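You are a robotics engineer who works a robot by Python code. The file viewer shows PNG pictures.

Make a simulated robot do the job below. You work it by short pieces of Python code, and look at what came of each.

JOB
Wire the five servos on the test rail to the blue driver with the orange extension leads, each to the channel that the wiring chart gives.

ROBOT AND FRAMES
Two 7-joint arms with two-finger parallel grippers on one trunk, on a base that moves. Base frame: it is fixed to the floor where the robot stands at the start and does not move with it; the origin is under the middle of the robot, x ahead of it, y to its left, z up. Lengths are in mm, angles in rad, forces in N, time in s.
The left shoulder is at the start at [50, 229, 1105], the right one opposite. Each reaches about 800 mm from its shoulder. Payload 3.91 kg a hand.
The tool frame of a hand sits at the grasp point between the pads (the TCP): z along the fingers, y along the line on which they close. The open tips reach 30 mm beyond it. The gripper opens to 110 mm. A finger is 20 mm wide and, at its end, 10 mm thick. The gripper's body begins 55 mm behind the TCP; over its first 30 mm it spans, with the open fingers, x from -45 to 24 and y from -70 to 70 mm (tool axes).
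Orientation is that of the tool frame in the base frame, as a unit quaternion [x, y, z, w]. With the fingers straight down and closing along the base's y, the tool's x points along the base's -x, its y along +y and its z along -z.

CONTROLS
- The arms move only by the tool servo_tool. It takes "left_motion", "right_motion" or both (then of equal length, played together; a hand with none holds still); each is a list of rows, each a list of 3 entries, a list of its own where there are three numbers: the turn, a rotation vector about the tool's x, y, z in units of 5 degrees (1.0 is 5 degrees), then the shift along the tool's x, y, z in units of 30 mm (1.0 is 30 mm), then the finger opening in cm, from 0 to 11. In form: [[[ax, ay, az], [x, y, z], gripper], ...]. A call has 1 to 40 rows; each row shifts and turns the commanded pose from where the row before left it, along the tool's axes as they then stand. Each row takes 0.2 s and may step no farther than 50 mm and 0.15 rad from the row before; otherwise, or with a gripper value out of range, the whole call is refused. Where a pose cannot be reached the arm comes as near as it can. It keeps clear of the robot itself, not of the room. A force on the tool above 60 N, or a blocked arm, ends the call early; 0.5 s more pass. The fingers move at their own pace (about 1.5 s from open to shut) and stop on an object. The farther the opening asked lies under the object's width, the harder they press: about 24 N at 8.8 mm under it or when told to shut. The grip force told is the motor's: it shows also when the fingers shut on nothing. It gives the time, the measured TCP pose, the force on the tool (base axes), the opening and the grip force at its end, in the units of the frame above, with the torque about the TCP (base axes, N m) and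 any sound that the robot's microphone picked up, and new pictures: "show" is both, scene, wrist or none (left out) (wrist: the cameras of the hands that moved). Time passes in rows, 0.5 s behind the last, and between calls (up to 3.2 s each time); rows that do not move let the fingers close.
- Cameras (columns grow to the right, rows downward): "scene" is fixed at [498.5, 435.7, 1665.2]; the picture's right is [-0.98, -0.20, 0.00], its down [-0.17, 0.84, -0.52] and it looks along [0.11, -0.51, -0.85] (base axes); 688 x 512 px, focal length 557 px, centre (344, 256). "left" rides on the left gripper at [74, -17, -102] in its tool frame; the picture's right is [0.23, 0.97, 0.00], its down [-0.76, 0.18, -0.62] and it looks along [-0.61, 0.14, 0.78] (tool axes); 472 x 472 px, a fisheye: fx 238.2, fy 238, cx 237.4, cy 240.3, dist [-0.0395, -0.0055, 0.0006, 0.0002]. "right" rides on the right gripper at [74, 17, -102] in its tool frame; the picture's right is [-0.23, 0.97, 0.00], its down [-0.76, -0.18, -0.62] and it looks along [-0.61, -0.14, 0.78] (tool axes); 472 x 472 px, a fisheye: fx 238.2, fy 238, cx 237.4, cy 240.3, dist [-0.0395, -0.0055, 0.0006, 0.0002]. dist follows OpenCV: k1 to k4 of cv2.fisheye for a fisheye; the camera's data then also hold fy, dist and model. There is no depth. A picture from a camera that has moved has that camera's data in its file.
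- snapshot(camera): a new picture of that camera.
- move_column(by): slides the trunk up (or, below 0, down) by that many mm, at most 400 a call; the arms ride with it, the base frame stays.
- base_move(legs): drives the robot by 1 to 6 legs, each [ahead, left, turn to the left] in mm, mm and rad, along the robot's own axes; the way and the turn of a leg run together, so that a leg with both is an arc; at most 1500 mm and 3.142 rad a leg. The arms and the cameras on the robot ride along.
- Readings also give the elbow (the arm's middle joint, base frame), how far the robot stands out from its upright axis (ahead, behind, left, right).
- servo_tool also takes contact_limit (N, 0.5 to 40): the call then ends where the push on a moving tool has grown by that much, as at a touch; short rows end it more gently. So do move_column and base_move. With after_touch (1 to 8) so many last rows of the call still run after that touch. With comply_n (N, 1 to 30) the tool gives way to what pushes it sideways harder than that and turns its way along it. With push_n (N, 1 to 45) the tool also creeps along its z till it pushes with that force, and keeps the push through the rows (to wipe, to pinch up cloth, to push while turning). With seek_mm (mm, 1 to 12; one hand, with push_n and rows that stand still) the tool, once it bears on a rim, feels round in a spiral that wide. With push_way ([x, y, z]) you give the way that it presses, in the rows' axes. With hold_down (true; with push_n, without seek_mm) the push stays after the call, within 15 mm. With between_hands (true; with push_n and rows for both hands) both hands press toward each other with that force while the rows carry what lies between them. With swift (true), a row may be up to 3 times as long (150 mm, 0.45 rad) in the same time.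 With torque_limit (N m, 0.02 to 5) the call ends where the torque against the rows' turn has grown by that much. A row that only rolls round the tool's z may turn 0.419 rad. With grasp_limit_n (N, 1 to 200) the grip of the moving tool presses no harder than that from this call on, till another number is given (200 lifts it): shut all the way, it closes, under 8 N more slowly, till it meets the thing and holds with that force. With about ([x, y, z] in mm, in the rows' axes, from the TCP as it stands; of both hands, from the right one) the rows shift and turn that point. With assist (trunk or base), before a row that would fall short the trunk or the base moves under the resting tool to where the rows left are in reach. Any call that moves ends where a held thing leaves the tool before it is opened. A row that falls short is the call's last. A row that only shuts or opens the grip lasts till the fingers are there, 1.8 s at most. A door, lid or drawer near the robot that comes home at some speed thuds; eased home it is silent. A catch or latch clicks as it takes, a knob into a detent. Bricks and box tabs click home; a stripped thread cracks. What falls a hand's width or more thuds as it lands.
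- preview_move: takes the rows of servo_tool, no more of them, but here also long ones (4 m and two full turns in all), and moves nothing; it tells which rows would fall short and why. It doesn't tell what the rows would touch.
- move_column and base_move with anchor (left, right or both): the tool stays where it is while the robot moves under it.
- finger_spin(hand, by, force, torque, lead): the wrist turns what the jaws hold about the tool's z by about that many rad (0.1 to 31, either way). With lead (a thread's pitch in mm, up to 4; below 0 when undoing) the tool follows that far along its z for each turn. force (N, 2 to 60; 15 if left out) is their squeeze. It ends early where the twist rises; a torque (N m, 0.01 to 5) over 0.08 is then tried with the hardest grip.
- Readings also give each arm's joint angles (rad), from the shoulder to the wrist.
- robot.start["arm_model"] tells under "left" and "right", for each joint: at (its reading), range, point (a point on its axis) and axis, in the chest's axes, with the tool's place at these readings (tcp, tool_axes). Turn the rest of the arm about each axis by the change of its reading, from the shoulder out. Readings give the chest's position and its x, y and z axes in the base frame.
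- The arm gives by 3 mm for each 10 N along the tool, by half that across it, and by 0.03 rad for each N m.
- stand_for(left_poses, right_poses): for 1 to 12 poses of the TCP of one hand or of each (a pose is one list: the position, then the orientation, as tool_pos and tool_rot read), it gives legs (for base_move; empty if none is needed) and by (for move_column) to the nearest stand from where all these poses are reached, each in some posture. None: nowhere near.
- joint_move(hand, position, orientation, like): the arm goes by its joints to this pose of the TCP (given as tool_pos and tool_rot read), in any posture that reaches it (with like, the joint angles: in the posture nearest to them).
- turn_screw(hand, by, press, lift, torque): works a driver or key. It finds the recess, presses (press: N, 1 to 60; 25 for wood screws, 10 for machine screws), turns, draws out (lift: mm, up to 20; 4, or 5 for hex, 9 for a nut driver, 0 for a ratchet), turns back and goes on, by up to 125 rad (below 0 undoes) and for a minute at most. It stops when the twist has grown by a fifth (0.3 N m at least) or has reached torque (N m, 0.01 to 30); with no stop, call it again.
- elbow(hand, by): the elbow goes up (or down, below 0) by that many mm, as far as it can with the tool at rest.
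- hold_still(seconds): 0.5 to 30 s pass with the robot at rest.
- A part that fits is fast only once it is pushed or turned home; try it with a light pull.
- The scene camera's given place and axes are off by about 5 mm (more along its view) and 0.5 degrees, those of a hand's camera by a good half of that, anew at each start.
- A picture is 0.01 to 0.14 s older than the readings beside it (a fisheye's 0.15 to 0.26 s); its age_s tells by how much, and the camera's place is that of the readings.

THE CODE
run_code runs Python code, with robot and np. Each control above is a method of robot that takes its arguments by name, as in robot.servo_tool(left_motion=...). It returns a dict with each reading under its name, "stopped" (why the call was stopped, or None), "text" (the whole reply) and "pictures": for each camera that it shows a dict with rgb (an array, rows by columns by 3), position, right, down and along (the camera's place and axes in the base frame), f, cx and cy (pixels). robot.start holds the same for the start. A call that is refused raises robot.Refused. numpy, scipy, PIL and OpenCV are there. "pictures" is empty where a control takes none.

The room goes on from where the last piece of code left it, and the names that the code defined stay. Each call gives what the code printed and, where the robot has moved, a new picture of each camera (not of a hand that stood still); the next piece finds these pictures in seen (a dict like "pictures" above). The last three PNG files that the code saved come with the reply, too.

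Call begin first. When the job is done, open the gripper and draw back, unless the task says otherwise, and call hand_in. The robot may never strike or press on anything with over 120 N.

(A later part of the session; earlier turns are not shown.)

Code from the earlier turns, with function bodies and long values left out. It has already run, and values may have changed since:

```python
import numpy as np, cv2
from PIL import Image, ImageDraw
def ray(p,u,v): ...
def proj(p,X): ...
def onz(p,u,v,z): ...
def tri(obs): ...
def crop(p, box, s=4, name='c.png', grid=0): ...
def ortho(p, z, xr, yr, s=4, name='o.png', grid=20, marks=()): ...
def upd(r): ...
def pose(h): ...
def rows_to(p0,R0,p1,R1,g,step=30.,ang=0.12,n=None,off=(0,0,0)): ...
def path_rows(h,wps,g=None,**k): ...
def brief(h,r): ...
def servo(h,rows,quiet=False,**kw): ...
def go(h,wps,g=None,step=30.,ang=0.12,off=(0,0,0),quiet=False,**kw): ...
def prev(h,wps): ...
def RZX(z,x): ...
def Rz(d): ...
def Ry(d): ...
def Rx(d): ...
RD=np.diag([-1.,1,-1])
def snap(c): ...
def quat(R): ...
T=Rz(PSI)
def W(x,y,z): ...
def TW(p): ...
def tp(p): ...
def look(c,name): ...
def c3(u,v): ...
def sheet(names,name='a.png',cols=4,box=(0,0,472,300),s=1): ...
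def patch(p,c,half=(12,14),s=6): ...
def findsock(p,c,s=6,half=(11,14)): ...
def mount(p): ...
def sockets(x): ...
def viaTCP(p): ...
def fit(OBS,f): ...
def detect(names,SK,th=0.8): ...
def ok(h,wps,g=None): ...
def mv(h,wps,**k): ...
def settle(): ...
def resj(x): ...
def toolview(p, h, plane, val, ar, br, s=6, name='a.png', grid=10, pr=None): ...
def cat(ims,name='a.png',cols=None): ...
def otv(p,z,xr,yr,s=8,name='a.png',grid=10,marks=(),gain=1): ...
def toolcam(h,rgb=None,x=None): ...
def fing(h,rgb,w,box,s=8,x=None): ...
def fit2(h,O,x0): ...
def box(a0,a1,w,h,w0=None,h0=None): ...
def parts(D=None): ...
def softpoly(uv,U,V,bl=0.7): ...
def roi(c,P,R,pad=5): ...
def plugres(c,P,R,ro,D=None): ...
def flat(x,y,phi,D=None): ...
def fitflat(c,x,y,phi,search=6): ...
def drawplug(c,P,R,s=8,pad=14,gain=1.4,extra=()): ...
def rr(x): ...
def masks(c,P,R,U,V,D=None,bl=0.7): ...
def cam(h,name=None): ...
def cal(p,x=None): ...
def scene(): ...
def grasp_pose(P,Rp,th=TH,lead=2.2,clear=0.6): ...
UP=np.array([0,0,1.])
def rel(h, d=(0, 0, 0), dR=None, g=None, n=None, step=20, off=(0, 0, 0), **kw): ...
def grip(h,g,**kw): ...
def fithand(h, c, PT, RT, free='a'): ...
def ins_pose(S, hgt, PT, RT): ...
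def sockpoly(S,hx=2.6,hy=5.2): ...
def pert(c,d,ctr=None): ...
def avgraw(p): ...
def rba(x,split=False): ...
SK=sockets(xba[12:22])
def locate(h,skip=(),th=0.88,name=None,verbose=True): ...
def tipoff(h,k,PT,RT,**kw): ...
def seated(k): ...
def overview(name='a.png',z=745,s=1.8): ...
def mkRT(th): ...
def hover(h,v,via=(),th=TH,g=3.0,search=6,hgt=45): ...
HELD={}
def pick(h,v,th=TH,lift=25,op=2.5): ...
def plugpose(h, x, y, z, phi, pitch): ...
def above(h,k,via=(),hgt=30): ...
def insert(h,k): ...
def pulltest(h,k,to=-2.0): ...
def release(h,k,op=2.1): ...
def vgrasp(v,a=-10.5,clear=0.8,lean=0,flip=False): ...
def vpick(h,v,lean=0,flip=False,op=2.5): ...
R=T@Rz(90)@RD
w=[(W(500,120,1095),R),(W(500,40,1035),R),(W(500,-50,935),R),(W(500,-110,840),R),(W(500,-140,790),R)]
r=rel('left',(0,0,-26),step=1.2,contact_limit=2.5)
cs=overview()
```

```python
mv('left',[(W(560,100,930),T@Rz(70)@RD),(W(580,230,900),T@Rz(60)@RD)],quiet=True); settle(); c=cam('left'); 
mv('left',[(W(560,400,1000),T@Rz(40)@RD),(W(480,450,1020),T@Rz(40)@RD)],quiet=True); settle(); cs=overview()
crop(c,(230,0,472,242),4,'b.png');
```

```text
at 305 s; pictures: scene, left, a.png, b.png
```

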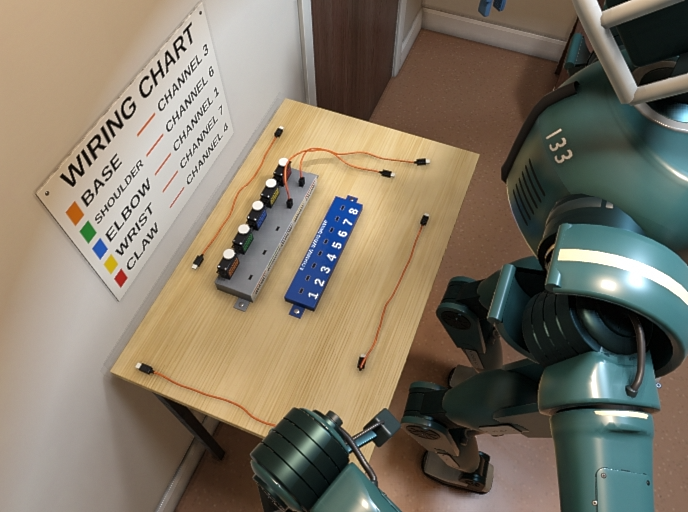

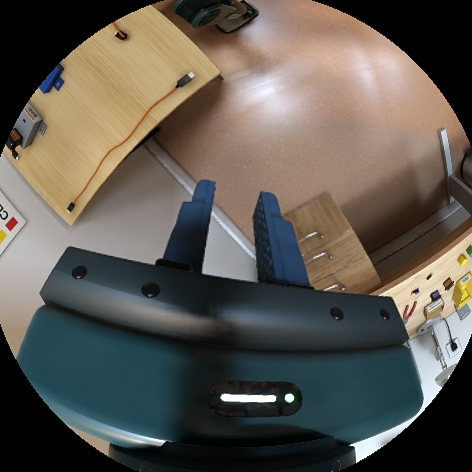

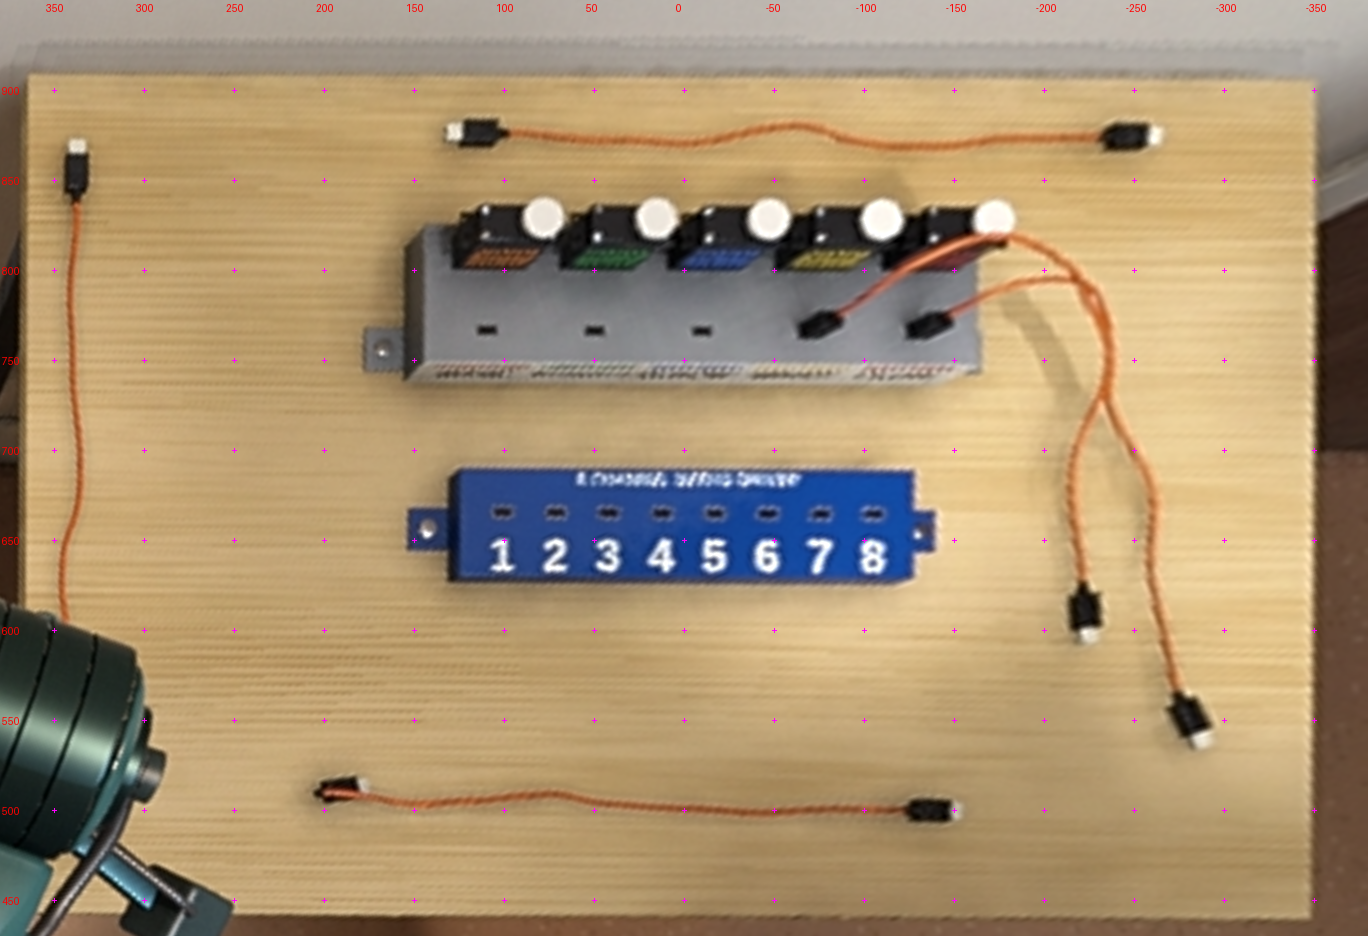

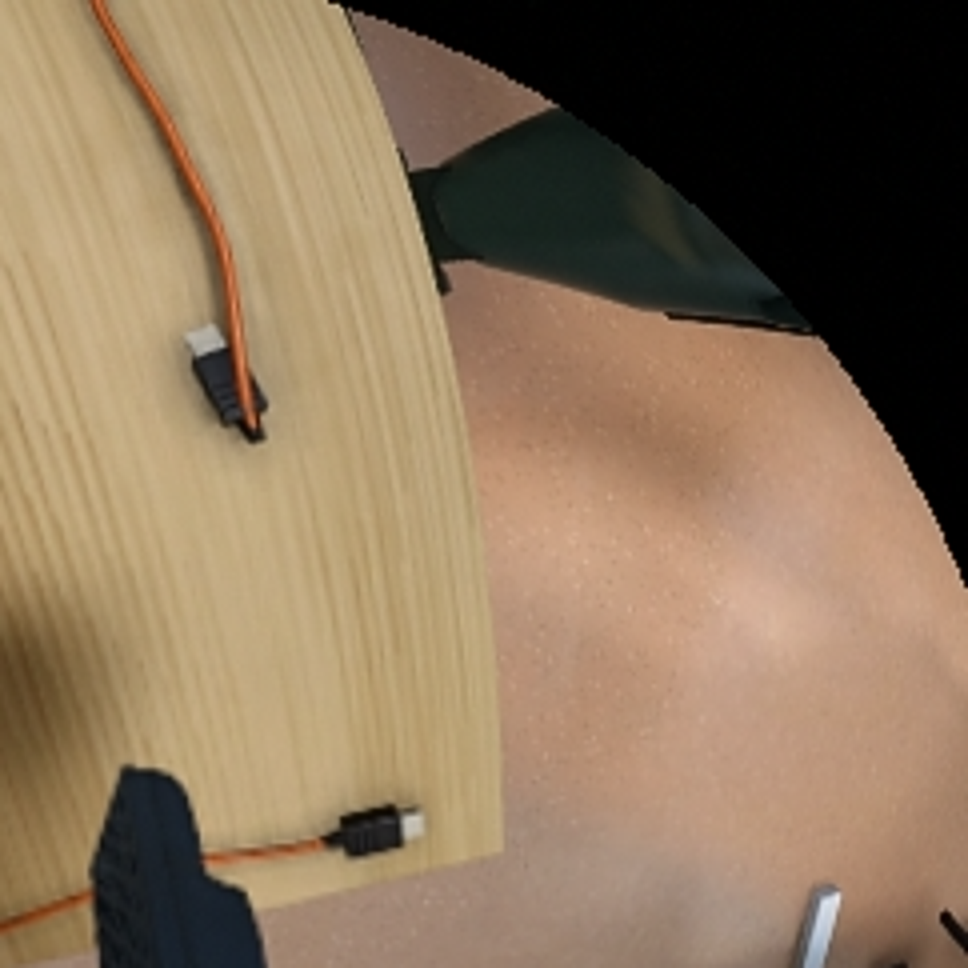

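```python
r=upd(robot.move_column(by=-90)); print(r['chest position'])
vC=np.array([875,-257,270.]); gp,Rg=vgrasp((850,-257,270),flip=True,lean=1)
w=[(W(650,-330,960),T@Rz(-70)@RD),(W(800,-260,930),Rg),(gp+UP*110,Rg),(gp,Rg)]
print(ok('right',w))
mv('right',w[:3],g=8.0); mv('right',[(gp+UP*40,Rg)],step=6,contact_limit=4); settle()
c=cam('right'); vC=fitflat(c,*vC); print(vC); drawplug(c,*flat(*vC),pad=25).save('a.png')
```

```text
[225.0, -41.3, 1085.4]
True
right t 310.2 pos [791.5, -390.1, 880.2] F [0.4, -0.2, 0.3] w 79.8 gf 0.1 stop: None 
   err [-1.58  1.55 -0.6 ] deg [-0.22  0.21 -0.04] q [1.517, 0.457, -1.503, 0.885, -1.646, 1.562, -1.147] elb [494.3, -440.9, 1071.9]
right t 313.9 pos [795.3, -394.5, 810.2] F [-0.4, -0.1, -0.3] w 79.8 gf 0.1 stop: None 
   err [ 2.22 -2.85 -0.6 ] deg [ 0.35  0.24 -0.12] q [1.405, 0.422, -1.52, 0.799, -1.669, 1.44, -1.194] elb [495.9, -434.4, 1038.3]
[ 875.52 -256.07  266.99]
at 314 s; pictures: scene, right, left, a.png
```

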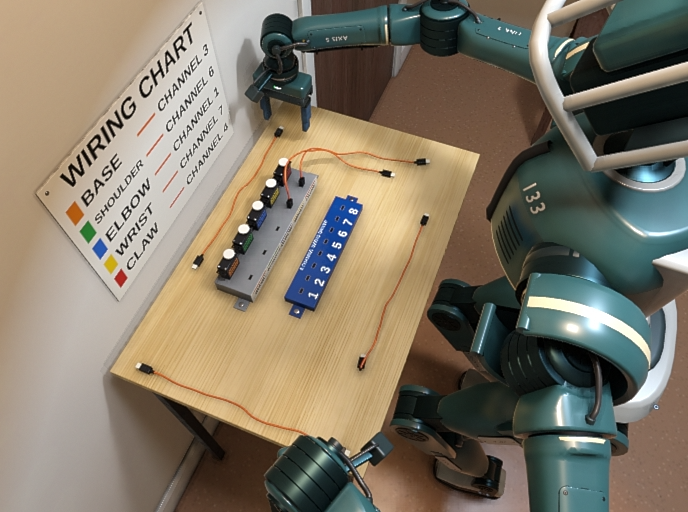

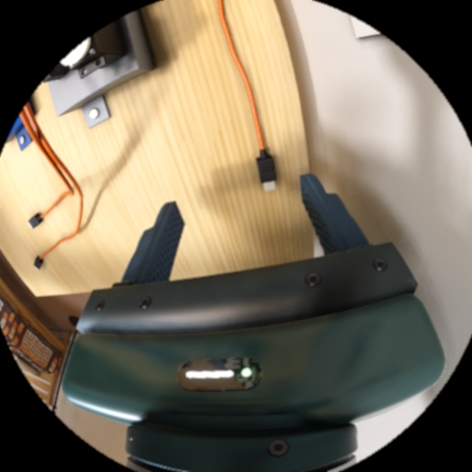

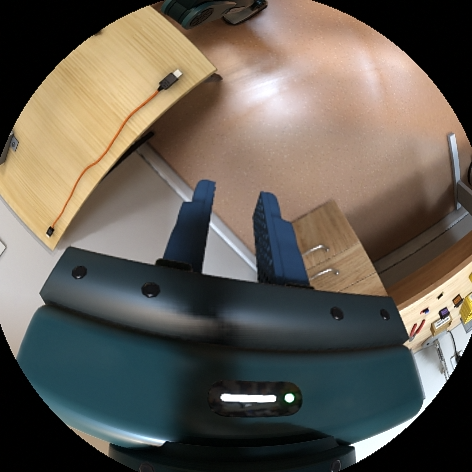

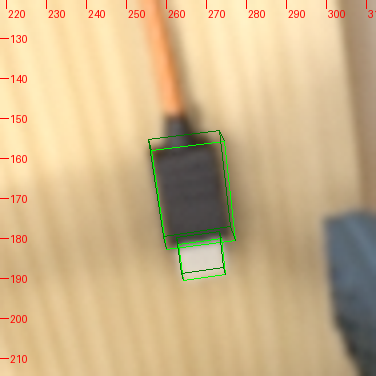

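```python
gp,Rg=vgrasp((852,-256,270),flip=True,lean=0.5)
r=mv('right',[(gp+UP*7,Rg)],step=5,contact_limit=4)
assert not r['stopped']
r=rel('right',(0,0,-12),step=1,contact_limit=2.5); settle(); t,R=pose('right'); print(TW(t+R@[0,0,30]))
assert (t+R@[0,0,30])[2]<744
rel('right',(0,0,0.6),quiet=True)
servo('right',[[[0,0,0],[0,0,0],float(g)] for g in np.arange(7.5,1.4,-0.5)]); c1=cam('right')
grip('right',0.0); rel('right',(0,0,20),step=8); settle(); c=cam('right'); cat([crop(c1,(187,140,287,240),4,None),crop(c,(187,140,287,240),4,None)])
```

```text
right t 316.3 pos [795.5, -390.3, 778.8] F [0.5, 0.3, -0.2] w 79.8 gf 0.1 stop: None 
   err [0.01 0.76 1.  ] deg [ 0.27 -0.26 -0.13] q [1.356, 0.391, -1.529, 0.749, -1.679, 1.384, -1.21] elb [499.4, -421.7, 1023.0]
right t 319.2 pos [794.6, -389.6, 771.6] F [-0.3, 0.9, 0.8] w 79.9 gf 0.6 stop: stopped in row 12 (right hand): the force on the tool changed by as much as was asked; the commanded pose now lies on the row's line, as far along as the tool got 
[ 850.99 -244.22  741.7 ]
right t 325.5 pos [795.1, -390.1, 772.0] F [-0.4, 0.6, -0.4] w 14.8 gf 0.0 stop: None 
right t 326.3 pos [795.0, -390.1, 772.0] F [0.5, 0.1, 0.1] w 11.8 gf 23.9 stop: None 
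right t 327.3 pos [794.1, -389.5, 790.0] F [0.0, -0.6, -0.2] w 11.8 gf 23.6 stop: None
at 328 s; pictures: scene, right, a.png
```

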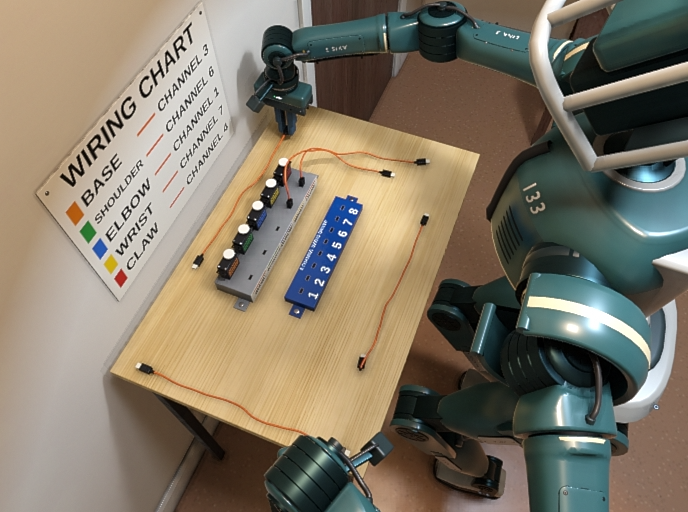

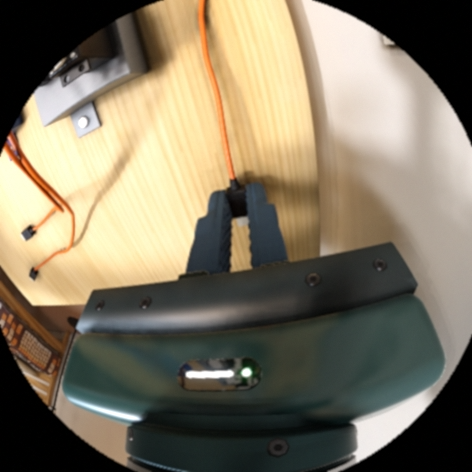

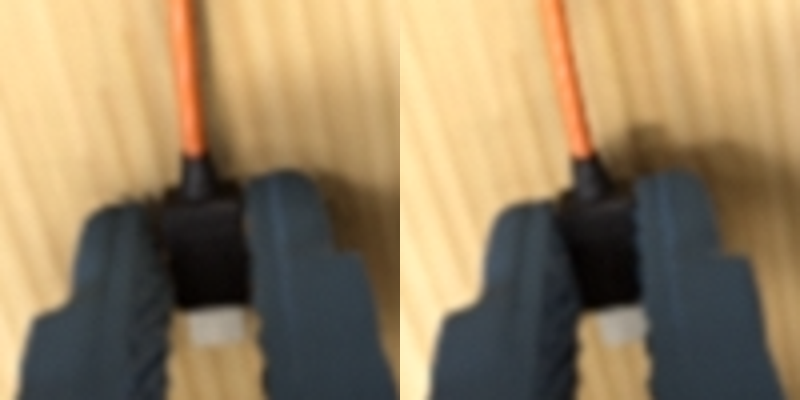

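```python
t,R=pose('right')
w=[(W(840,-280,880),R),(W(825,-330,980),R),(W(815,-385,1020),R)]
mv('right',w,step=10,contact_limit=5)
r=upd(robot.move_column(by=150,contact_limit=5)); print(r['stopped'],r['right_tool_pos'],r['chest position']); upd(robot.hold_still(seconds=1.5))
```

```text
right t 339.5 pos [735.4, -522.8, 1019.7] F [0.2, -0.3, -1.0] w 11.8 gf 24.4 stop: None 
   err [ 0.55 -0.84 -0.3 ] deg [0. 0. 0.] q [1.749, 0.698, -1.454, 0.869, -1.62, 1.822, -1.405] elb [441.6, -500.4, 1131.8]
None [734.3, -523.8, 1169.9] [225.2, -41.0, 1232.6]
at 351 s; pictures: scene, right, left
```

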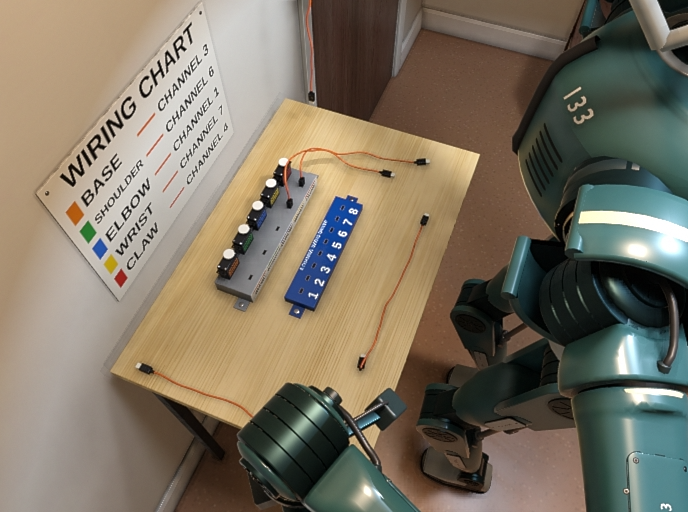

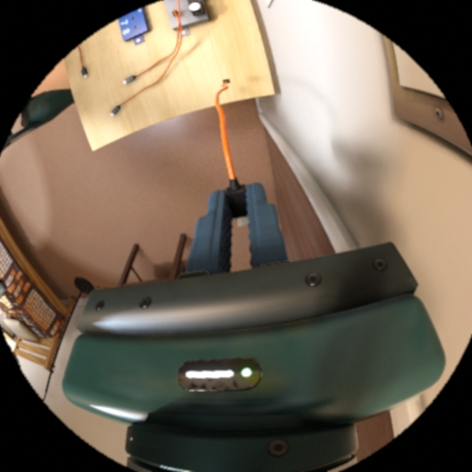

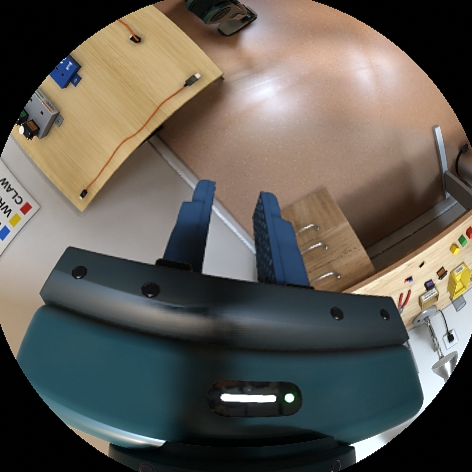

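```python
cs=scene(); c=cam('right'); X,e=tri([(cs,312,101),(c,228,81)]); print(TW(X),e,TW(pose('right')[0]))
R=T@Rz(-90)@RD
w=[(W(580,-380,1170),R),(W(575,-100,1170),R),(W(570,170,1160),R)]
mv('right',w,step=14); upd(robot.hold_still(seconds=3))
```

```text
[ 817.61 -308.59  801.26] [2.09, 2.09] [ 814.84 -386.7  1170.  ]
right t 363.4 pos [594.3, 67.6, 1160.3] F [0.1, 0.1, 0.3] w 11.8 gf 23.9 stop: None 
   err [3.32 0.19 0.3 ] deg [ 0.34  0.13 -0.29] q [1.854, -0.269, -1.473, 1.299, -1.311, 1.658, 0.026] elb [530.2, -225.7, 1319.4]
at 367 s; pictures: scene, right
```

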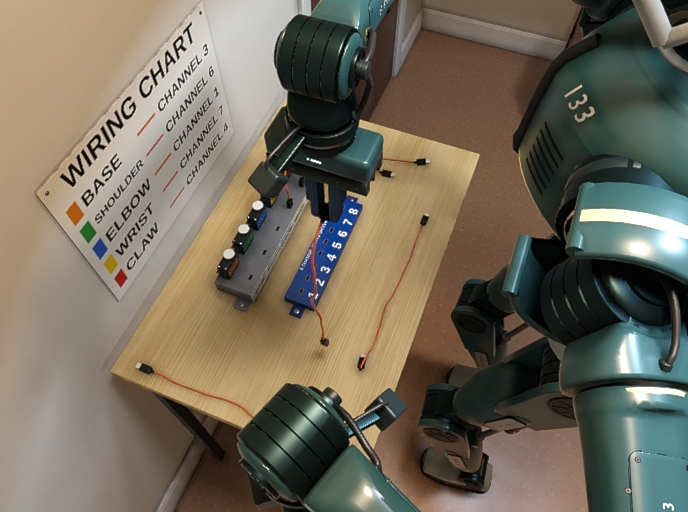

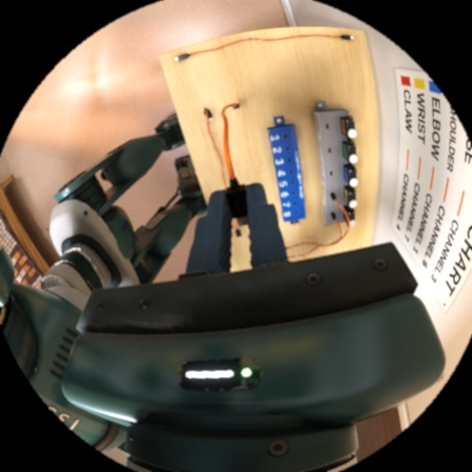

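```python
R=T@Rz(-90)@RD
w=[(W(566,175,1118),R),(W(566,130,1114),R),(W(566,80,1095),R),(W(566,10,1040),R),(W(566,-70,935),R),(W(566,-120,840),R),(W(566,-140,792),R)]
mv('right',w,step=12)
r=rel('right',(0,0,-28),step=1.2,contact_limit=2.5); rel('right',(0,0,0.5),quiet=True); grip('right',2.6); rel('right',(0,0,70),step=15)
mv('right',[(W(560,-250,980),T@Rz(-60)@RD),(W(520,-400,1080),T@Rz(-40)@RD)],quiet=True); settle(); cs=overview()
```

```text
right t 379.4 pos [534.4, -239.6, 791.0] F [0.2, -0.4, -0.8] w 11.8 gf 23.9 stop: None 
   err [ 1.72 -2.51 -1.  ] deg [-0.07  0.09  0.12] q [1.264, 0.607, -2.075, 1.88, -2.082, 1.042, -0.094] elb [451.1, -477.8, 1142.8]
right t 383.7 pos [533.8, -239.3, 770.8] F [-0.5, 0.1, 0.2] w 11.8 gf 23.9 stop: stopped in row 19 (right hand): the force on the tool changed by as much as was asked; the commanded pose now lies on the row's line, as far along as the tool got 
right t 384.8 pos [533.9, -239.4, 770.8] F [0.1, 0.5, 0.3] w 25.9 gf 0.0 stop: None 
right t 386.8 pos [532.6, -238.9, 843.3] F [-0.2, 0.2, -0.1] w 25.9 gf 0.1 stop: None
at 390 s; pictures: scene, right, a.png
```

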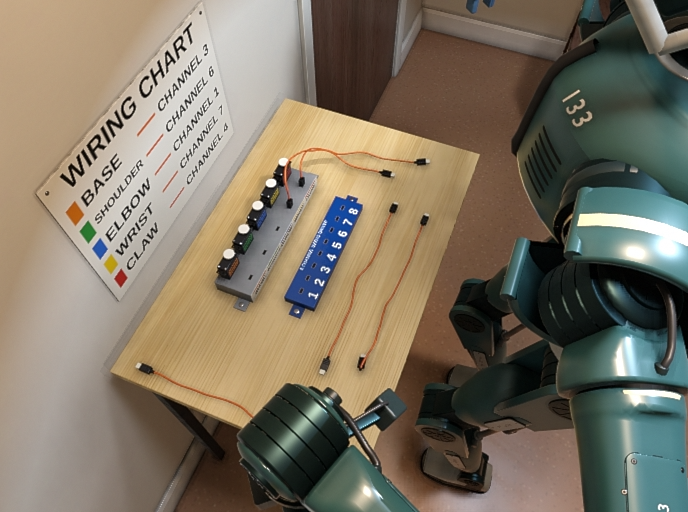

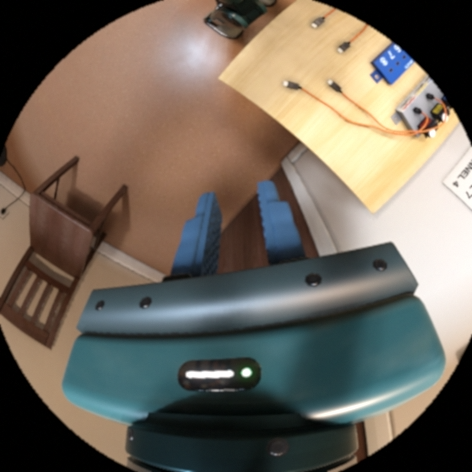

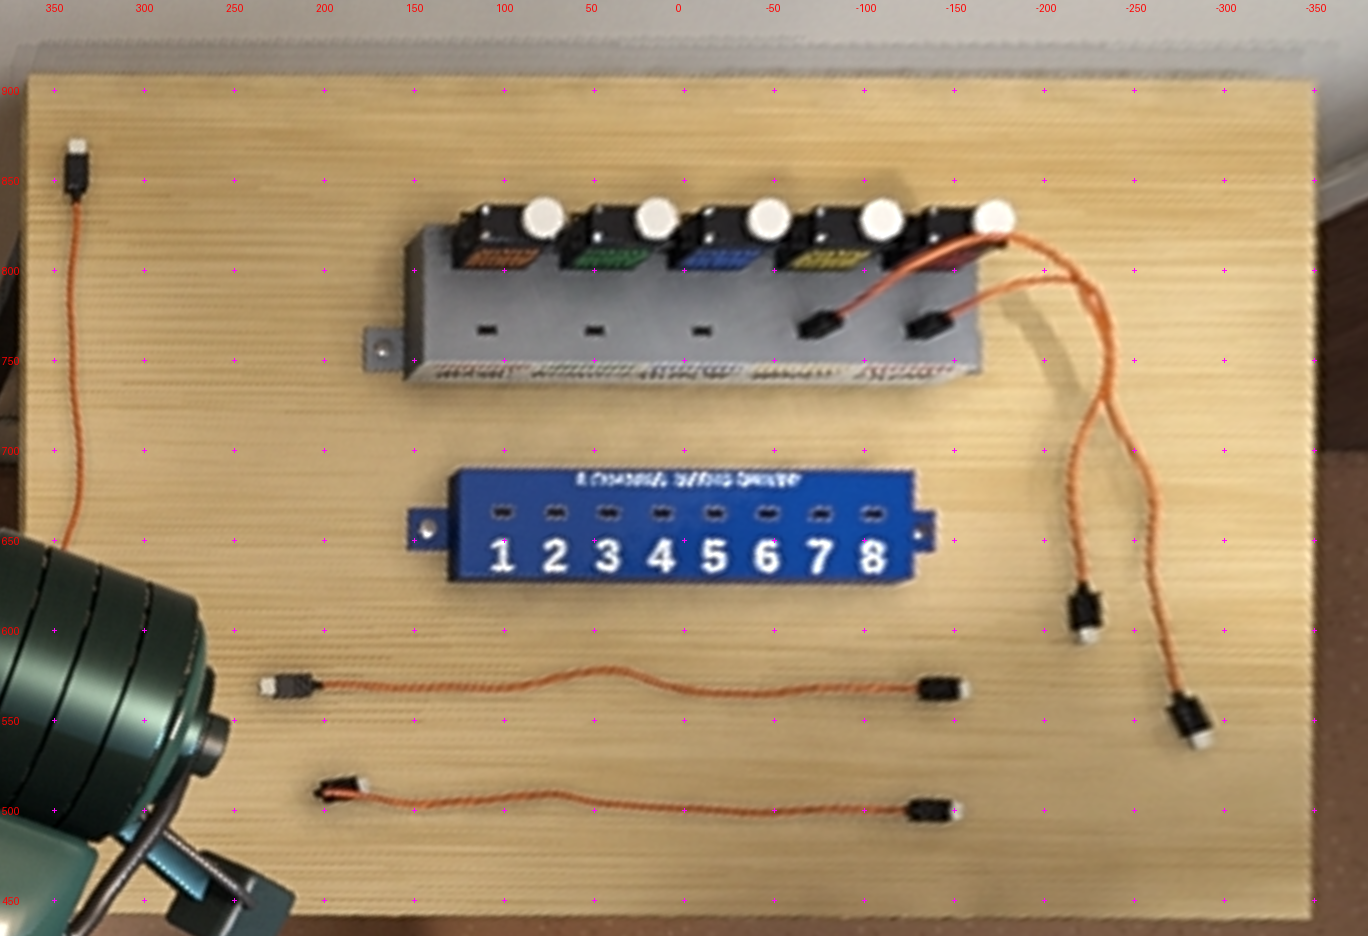

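```python
r=upd(robot.move_column(by=-110)); print(r['chest position'],r['left_tool_pos'],r['right_tool_pos'])
v=hover('left',(864,338,0),via=[(W(640,380,950),T@Rz(110)@RD),(W(760,340,900),T@Rz(175)@Ry(30)@RD)])
```

```text
[224.9, -40.9, 1124.0] [551.5, 357.3, 970.7] [440.7, -483.3, 968.4]
left t 398.1 pos [877.7, 187.4, 811.2] F [0.0, 0.0, 0.5] w 30.1 gf 0.1 stop: None 
   err [-0.68  0.54 -0.75] deg [ 0.06  0.05 -0.22] q [1.196, 1.014, -1.677, 1.573, -2.772, 0.578, 1.312] elb [526.8, 391.2, 1053.1]
plug [866.18 337.89   1.05]
at 399 s; pictures: scene, right, left, a.png
```

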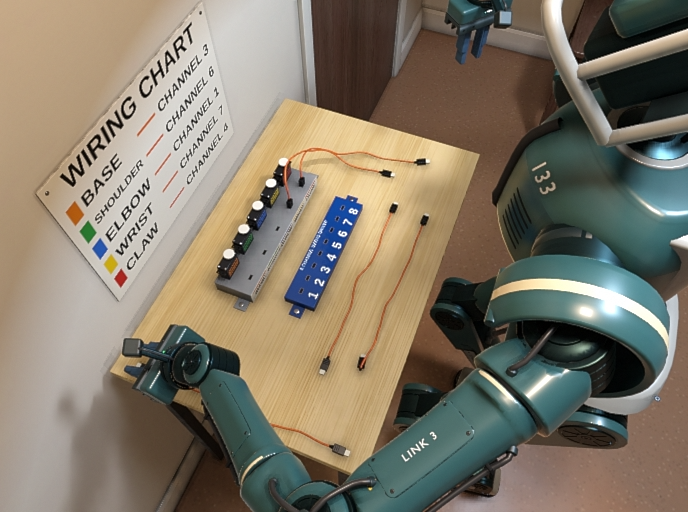

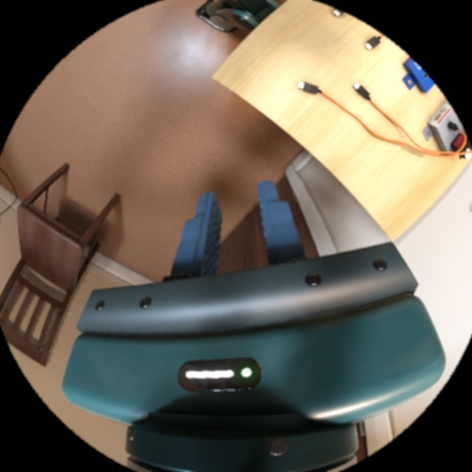

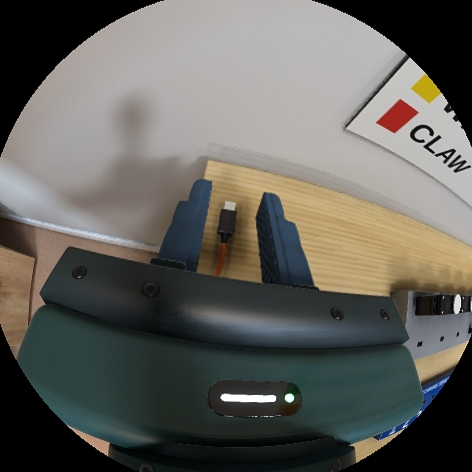

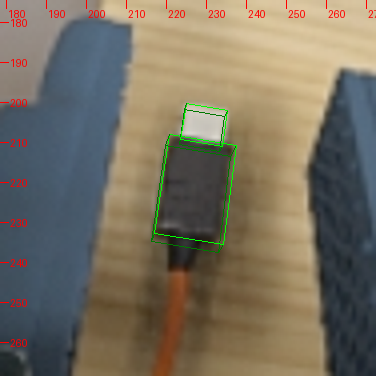

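```python
v=pick('left',v)
```

```text
plug [864.7  337.44   0.41]
left t 403.2 pos [880.0, 186.1, 767.3] F [0.1, -0.3, 1.0] w 24.9 gf 0.0 stop: stopped in row 10 (left hand): the force on the tool changed by as much as was asked; the commanded pose now lies on the row's line, as far along as the tool got 
corner [851.25 337.57 740.97]
plug [866.16 338.21  -0.45] trim [0.44 0.93 0.42]
left t 407.2 pos [878.4, 187.5, 767.0] F [0.1, -0.6, -0.4] w 11.9 gf 24.2 stop: None 
in hand [ 0.4  -0.04]
left t 408.9 pos [878.9, 186.7, 790.1] F [0.0, 0.4, -0.4] w 11.9 gf 24.3 stop: None 
after lift [-0.02  0.04]
at 409 s; pictures: scene, left, a.png
```

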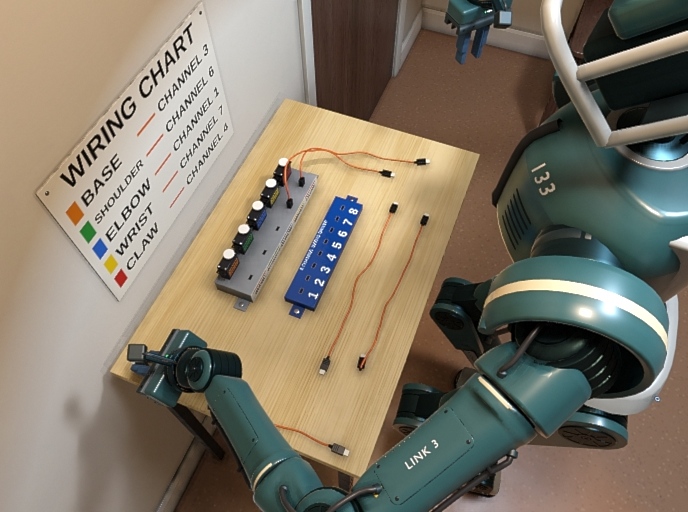

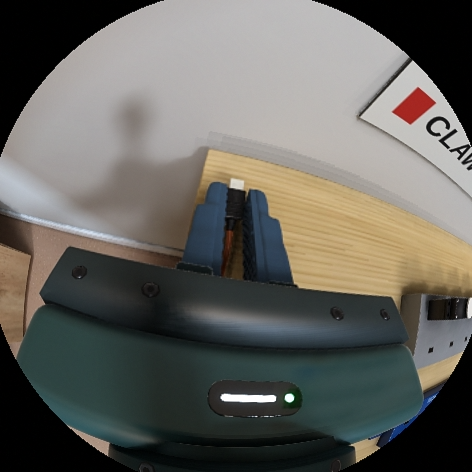

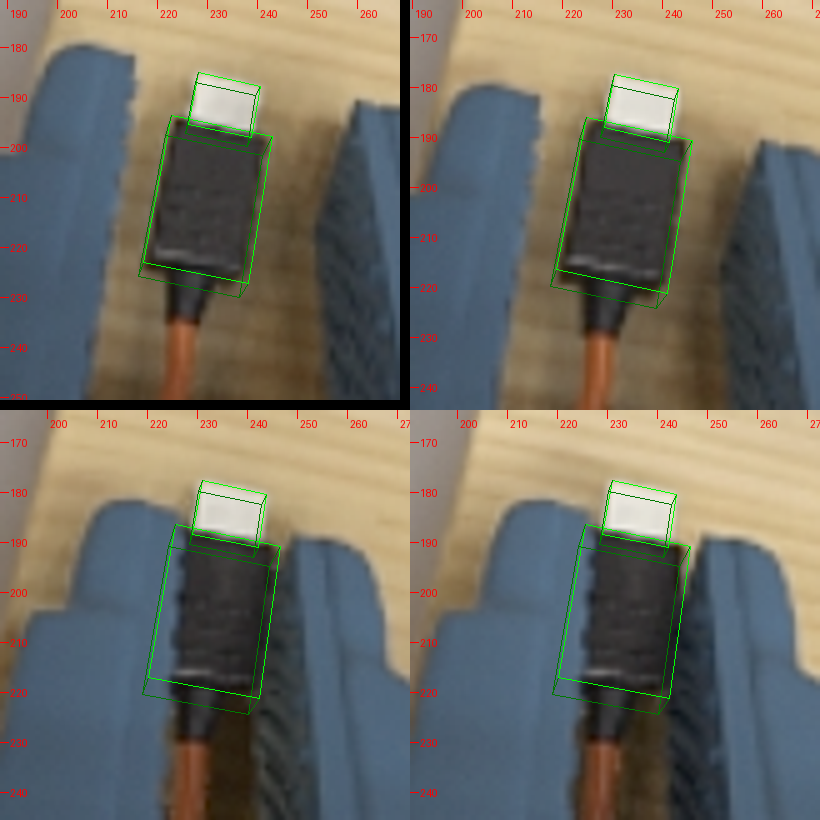

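```python
e=above('left',8,via=[plugpose('left',830,300,830,-25,10),plugpose('left',780,220,860,-80,30),plugpose('left',745,160,870,-130,60)])
```

```text
left t 419.7 pos [741.2, -9.1, 838.3] F [0.7, -0.6, 0.9] w 11.9 gf 23.8 stop: None 
   err [-2.1   1.43 -0.94] deg [ 0.11 -0.33 -0.17] q [1.588, 0.585, -2.053, 1.946, -2.485, 1.126, -1.414] elb [608.3, 279.5, 1120.8]
 locate left [1, 8, 9, 10] rms 0.06 vs reading [-0.74 -0.2  -0.85]
 tip-S [-3.04  0.95 28.58] rot err deg [ 0.25 -0.17 -0.15]
at 420 s; pictures: scene, left, a.png
```

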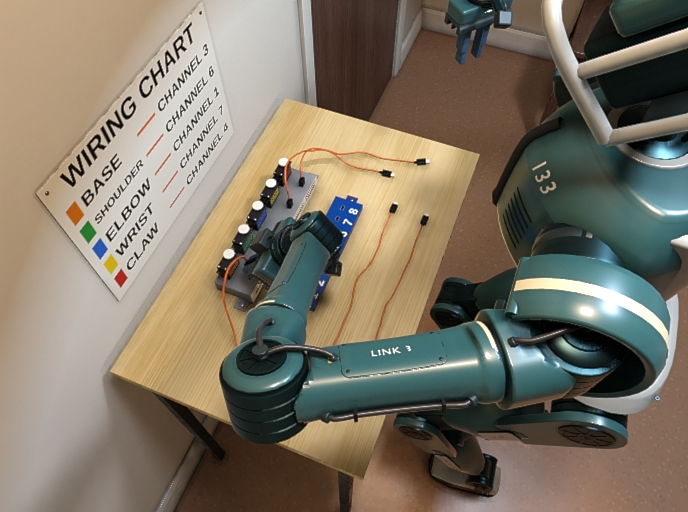

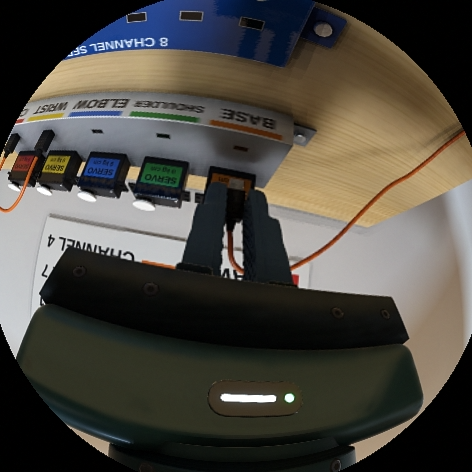

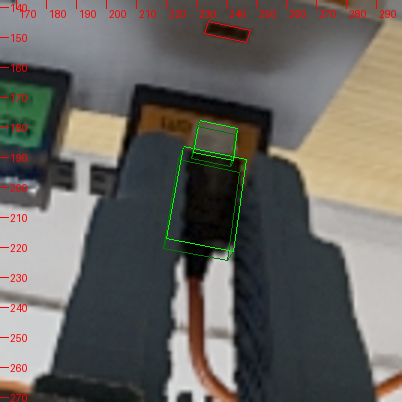

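```python
def findsock(p,c,s=6,half=(11,14)):
    uv=proj(p,W(*c))
    if np.hypot(uv[0]-p['cx'],uv[1]-p['cy'])>238 or uv.min()<6 or uv.max()>465: return None
    a,xs,ys=patch(p,c,half,s); g=a.max(2).astype(np.float32); best=None
    for out,gg in (((1,g),) if c[2]>762 else ((1,g),(0.5,g),(0.2,a.mean(2).astype(np.float32)))):
        t=np.full((10*s,16*s),out,np.float32); t[int(1.5*s):int(8.5*s),int(2*s):int(14*s)]=1; t[int(2.5*s):int(7.5*s),int(3*s):int(13*s)]=0; t=cv2.GaussianBlur(t,(0,0),(0.6 if out==1 else 0.4)*s)
        m=cv2.matchTemplate(gg,t,cv2.TM_CCOEFF_NORMED)
        if best is None or m.max()>best.max(): best=m
    m=best; i,j=np.unravel_index(m.argmax(),m.shape)
    if i in(0,m.shape[0]-1) or j in (0,m.shape[1]-1): return None
    di=.5*(m[i-1,j]-m[i+1,j])/(m[i-1,j]-2*m[i,j]+m[i+1,j]); dj=.5*(m[i,j-1]-m[i,j+1])/(m[i,j-1]-2*m[i,j]+m[i,j+1])
    x=c[0]+half[0]-(i+di+5*s)/s; y=c[1]+half[1]-(j+dj+8*s)/s
    return proj(p,W(x,y,c[2])),m.max(),np.array([x,y])
e,c,t,R=tipoff('left',8,*HELD['left'])
print([(k,round(float(f[1]),2)) for k in range(13) for f in [findsock(c,SK[k])] if f])
if insert('left',8): print(pulltest('left',8))
```

```text
locate left [1, 8, 9, 10] rms 0.05 vs reading [-0.72 -0.16 -0.85]
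 tip-S [-3.02  0.96 28.58] rot err deg [ 0.25 -0.17 -0.18]
[(0, 0.83), (1, 0.88), (8, 0.98), (9, 0.99), (10, 0.98), (11, 0.56)]
 tip-S [-3.    0.95 28.56] rot err deg [ 0.25 -0.18 -0.18]
 locate left [1, 8, 9, 10] rms 0.08 vs reading [-0.96 -0.42 -0.95]
 tip-S [ 1.24 -0.17  7.76] rot err deg [ 0.25 -0.13 -0.1 ]
 locate left [9, 10] rms 0.01 vs reading [-1.8   0.47 -0.52]
 tip-S [-0.09  0.22  3.72] rot err deg [ 0.21 -0.19 -0.25]
left t 427.0 pos [745.1, -9.5, 807.2] F [0.5, 0.3, 0.2] w 11.9 gf 24.4 stop: stopped in row 16 (left hand): the force on the tool changed by as much as was asked; the commanded pose now lies on the row's line, as far along as the tool got 
 tip-S [ 0.48 -0.05 -2.8 ] rot err deg [ 0.21 -0.23 -0.15]
left t 431.4 pos [743.8, -11.1, 800.0] F [0.0, 2.9, 11.1] w 11.9 gf 24.1 stop: None SOUND [('heard', 'snap')]
 tip-S [ 0.57 -0.19 -8.88] rot err deg [ 0.17 -0.92  0.02]
snap True depth -8.880186324342048
  Fz 7.2   Fz 4.5   Fz 2.5   Fz 0.3   Fz -1.6   Fz -2.3 
 tip-S [ 0.36 -0.17 -8.78] rot err deg [ 0.09 -0.15 -0.16]
(-2.3, np.float64(-8.782596115048818))
at 438 s; pictures: scene, left, a.png
```

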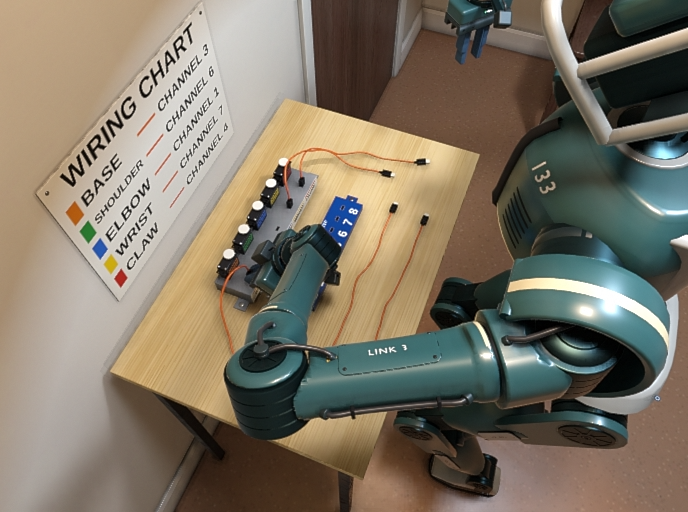

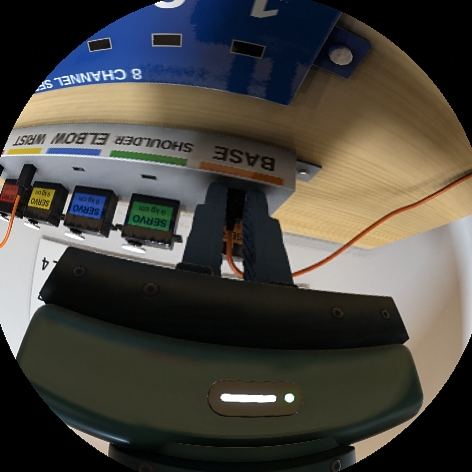

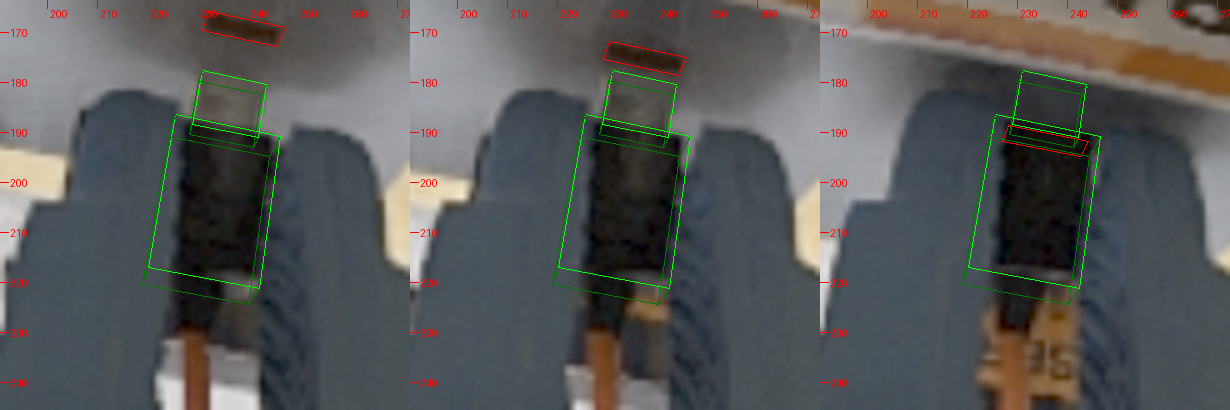

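```python
locate.__defaults__=((),0.79,None,True)
release('left',8)
mv('left',[(W(640,100,900),T@Ry(-15)@RD)],quiet=True)
v=hover('left',(568,-150,270),via=[(W(590,0,900),T@Rz(60)@Ry(25)@RD)])
```

```text
left t 438.9 pos [742.6, -11.9, 801.8] F [-0.2, 0.3, 0.2] w 20.8 gf 0.0 stop: None 
left t 441.8 pos [713.9, -6.1, 839.7] F [-0.2, -0.7, 0.2] w 20.8 gf 0.1 stop: None 
 locate left [0, 1, 2, 3, 9, 10] rms 0.06 vs reading [-0.96  0.06  0.01]
left t 448.0 pos [539.2, -214.9, 812.8] F [-0.7, 0.1, 0.9] w 29.8 gf 0.0 stop: None 
   err [0.7  0.88 0.85] deg [ 0.33  0.07 -0.06] q [1.131, 0.386, -1.735, 1.854, -2.03, 0.483, -0.038] elb [595.5, 224.1, 994.8]
plug [ 569.06 -152.67  271.22]
at 448 s; pictures: scene, left, b.png, a.png
```

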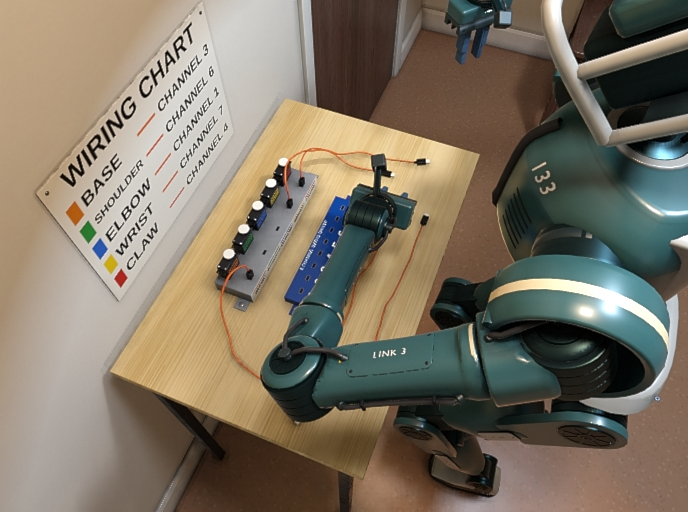

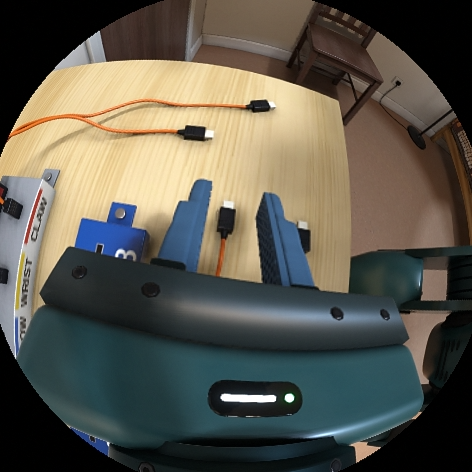

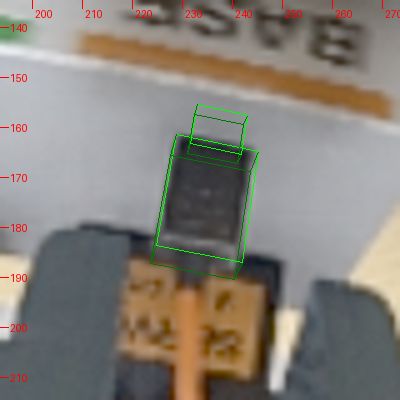

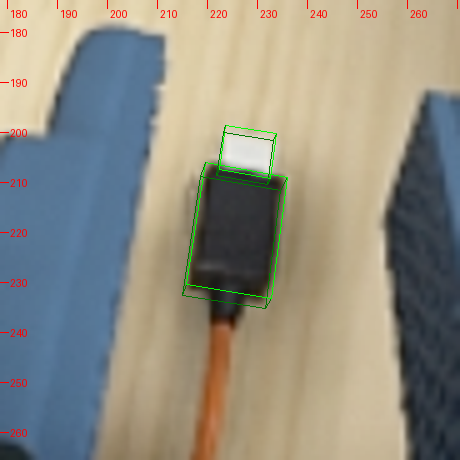

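```python
v=pick('left',v)
```

```text
plug [ 567.58 -153.44  270.91]
left t 453.4 pos [538.8, -219.7, 765.7] F [-0.4, 0.0, 0.3] w 25.0 gf 0.3 stop: stopped in row 8 (left hand): the force on the tool changed by as much as was asked; the commanded pose now lies on the row's line, as far along as the tool got 
corner [ 569.39 -139.24  739.32]
plug [ 568.53 -153.78  271.53] trim [-1.3   0.02  0.37]
left t 457.7 pos [536.9, -219.4, 765.9] F [-1.2, -0.3, 0.5] w 12.1 gf 24.2 stop: None 
in hand [-0.65 -0.29]
left t 459.3 pos [536.9, -220.0, 791.5] F [0.0, -0.5, -0.4] w 12.1 gf 24.6 stop: None 
after lift [-0.02 -0.02]
at 460 s; pictures: scene, left, a.png
```

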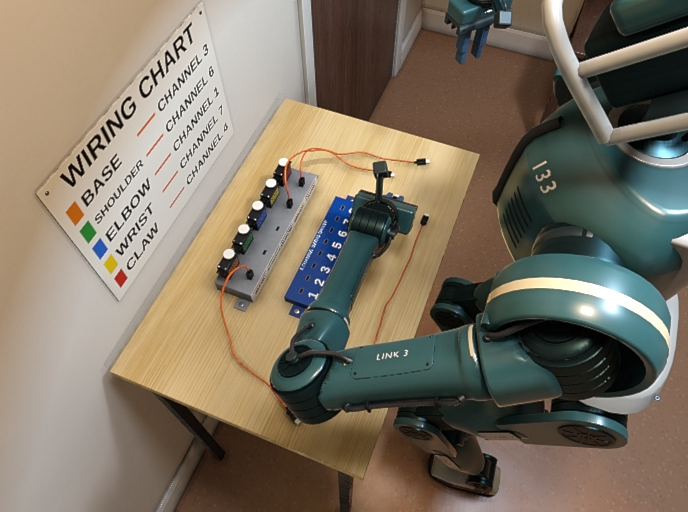

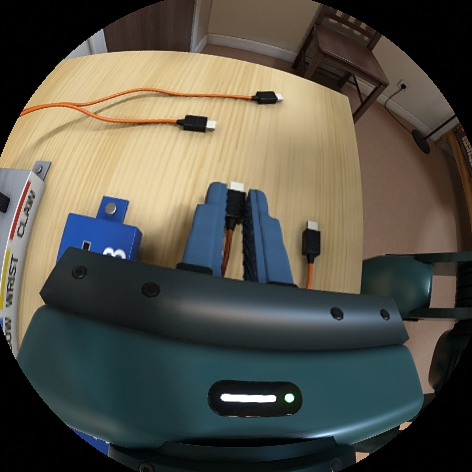

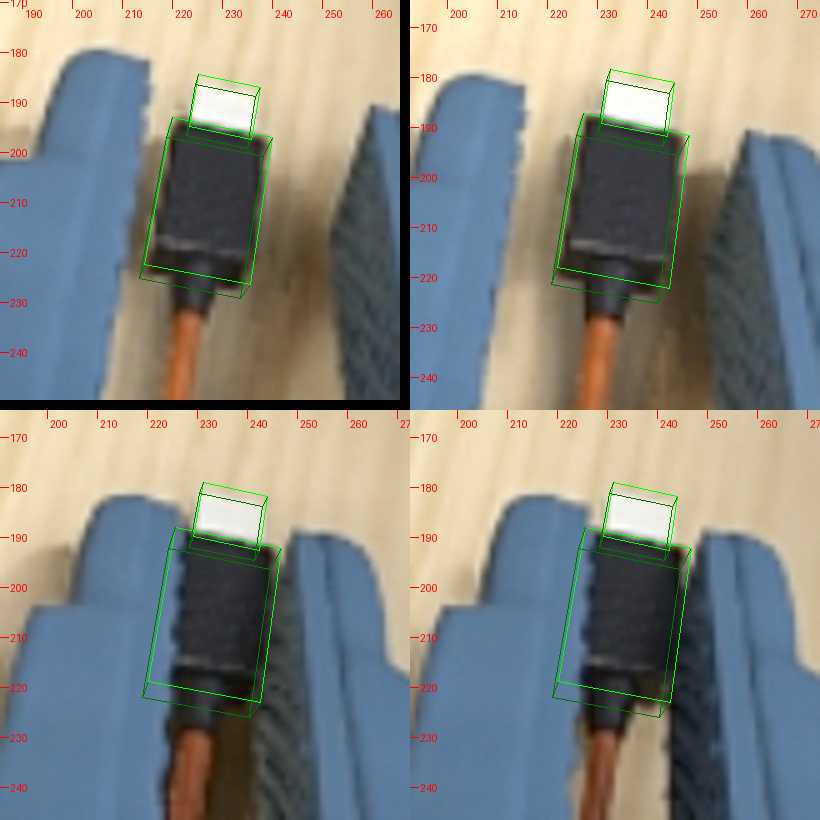

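```python
mv('left',[plugpose('left',570,-90,860,-90,15),plugpose('left',580,0,910,-135,55),plugpose('left',590,50,925,-180,90)],step=20,ang=0.08)
Rs=T@RZX((0,np.cos(.35),-np.sin(.35)),(0,0,1))
w=[(W(560,-250,950),T@Rz(-80)@Ry(40)@RD),(W(574,-60,880),Rs),(W(574,-10,868),Rs)]
mv('right',w,g=1.0); settle()
def sideview(h,o,name='a.png'):
    c=cam(o); t,R=pose(h); PT,RT=HELD[h]
    im=toolview(c,h,'y',0,(5,60),(-25,30),s=14,name=None); d=ImageDraw.Draw(im)
    f=lambda q:((q[2]-5)*14,(30-q[0])*14)
    for k in('body','shell','boot'):
        q=parts()[k][[0,1,5,4,0]]@RT.T+PT; d.line([f(a) for a in q],fill=(0,255,0))
    d.line([f(a) for a in((10,0,0),(10,0,30),(-10,0,30),(-10,0,0))],fill=(255,255,0))
    cat([im,drawplug(c,t+R@PT,R@RT,pad=25)],name); return c
c=sideview('left','right')
```

```text
left t 466.6 pos [566.2, -50.3, 955.9] F [0.6, 0.5, 0.8] w 12.2 gf 23.8 stop: None 
   err [-0.48  0.15 -0.45] deg [-0.35 -0.19 -0.57] q [1.955, 0.298, -1.943, 2.45, -2.098, 1.499, -0.923] elb [606.7, 194.9, 1231.1]
right t 470.7 pos [563.0, -111.2, 866.9] F [-1.2, -0.2, 0.4] w 10.0 gf 0.1 stop: None 
   err [-0.35 -0.69 -1.1 ] deg [-0.13  0.01 -0.1 ] q [1.227, 0.848, -1.857, 2.026, -0.454, 0.257, -1.684] elb [397.2, -525.0, 1049.5]
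at 471 s; pictures: scene, right, left, a.png
```

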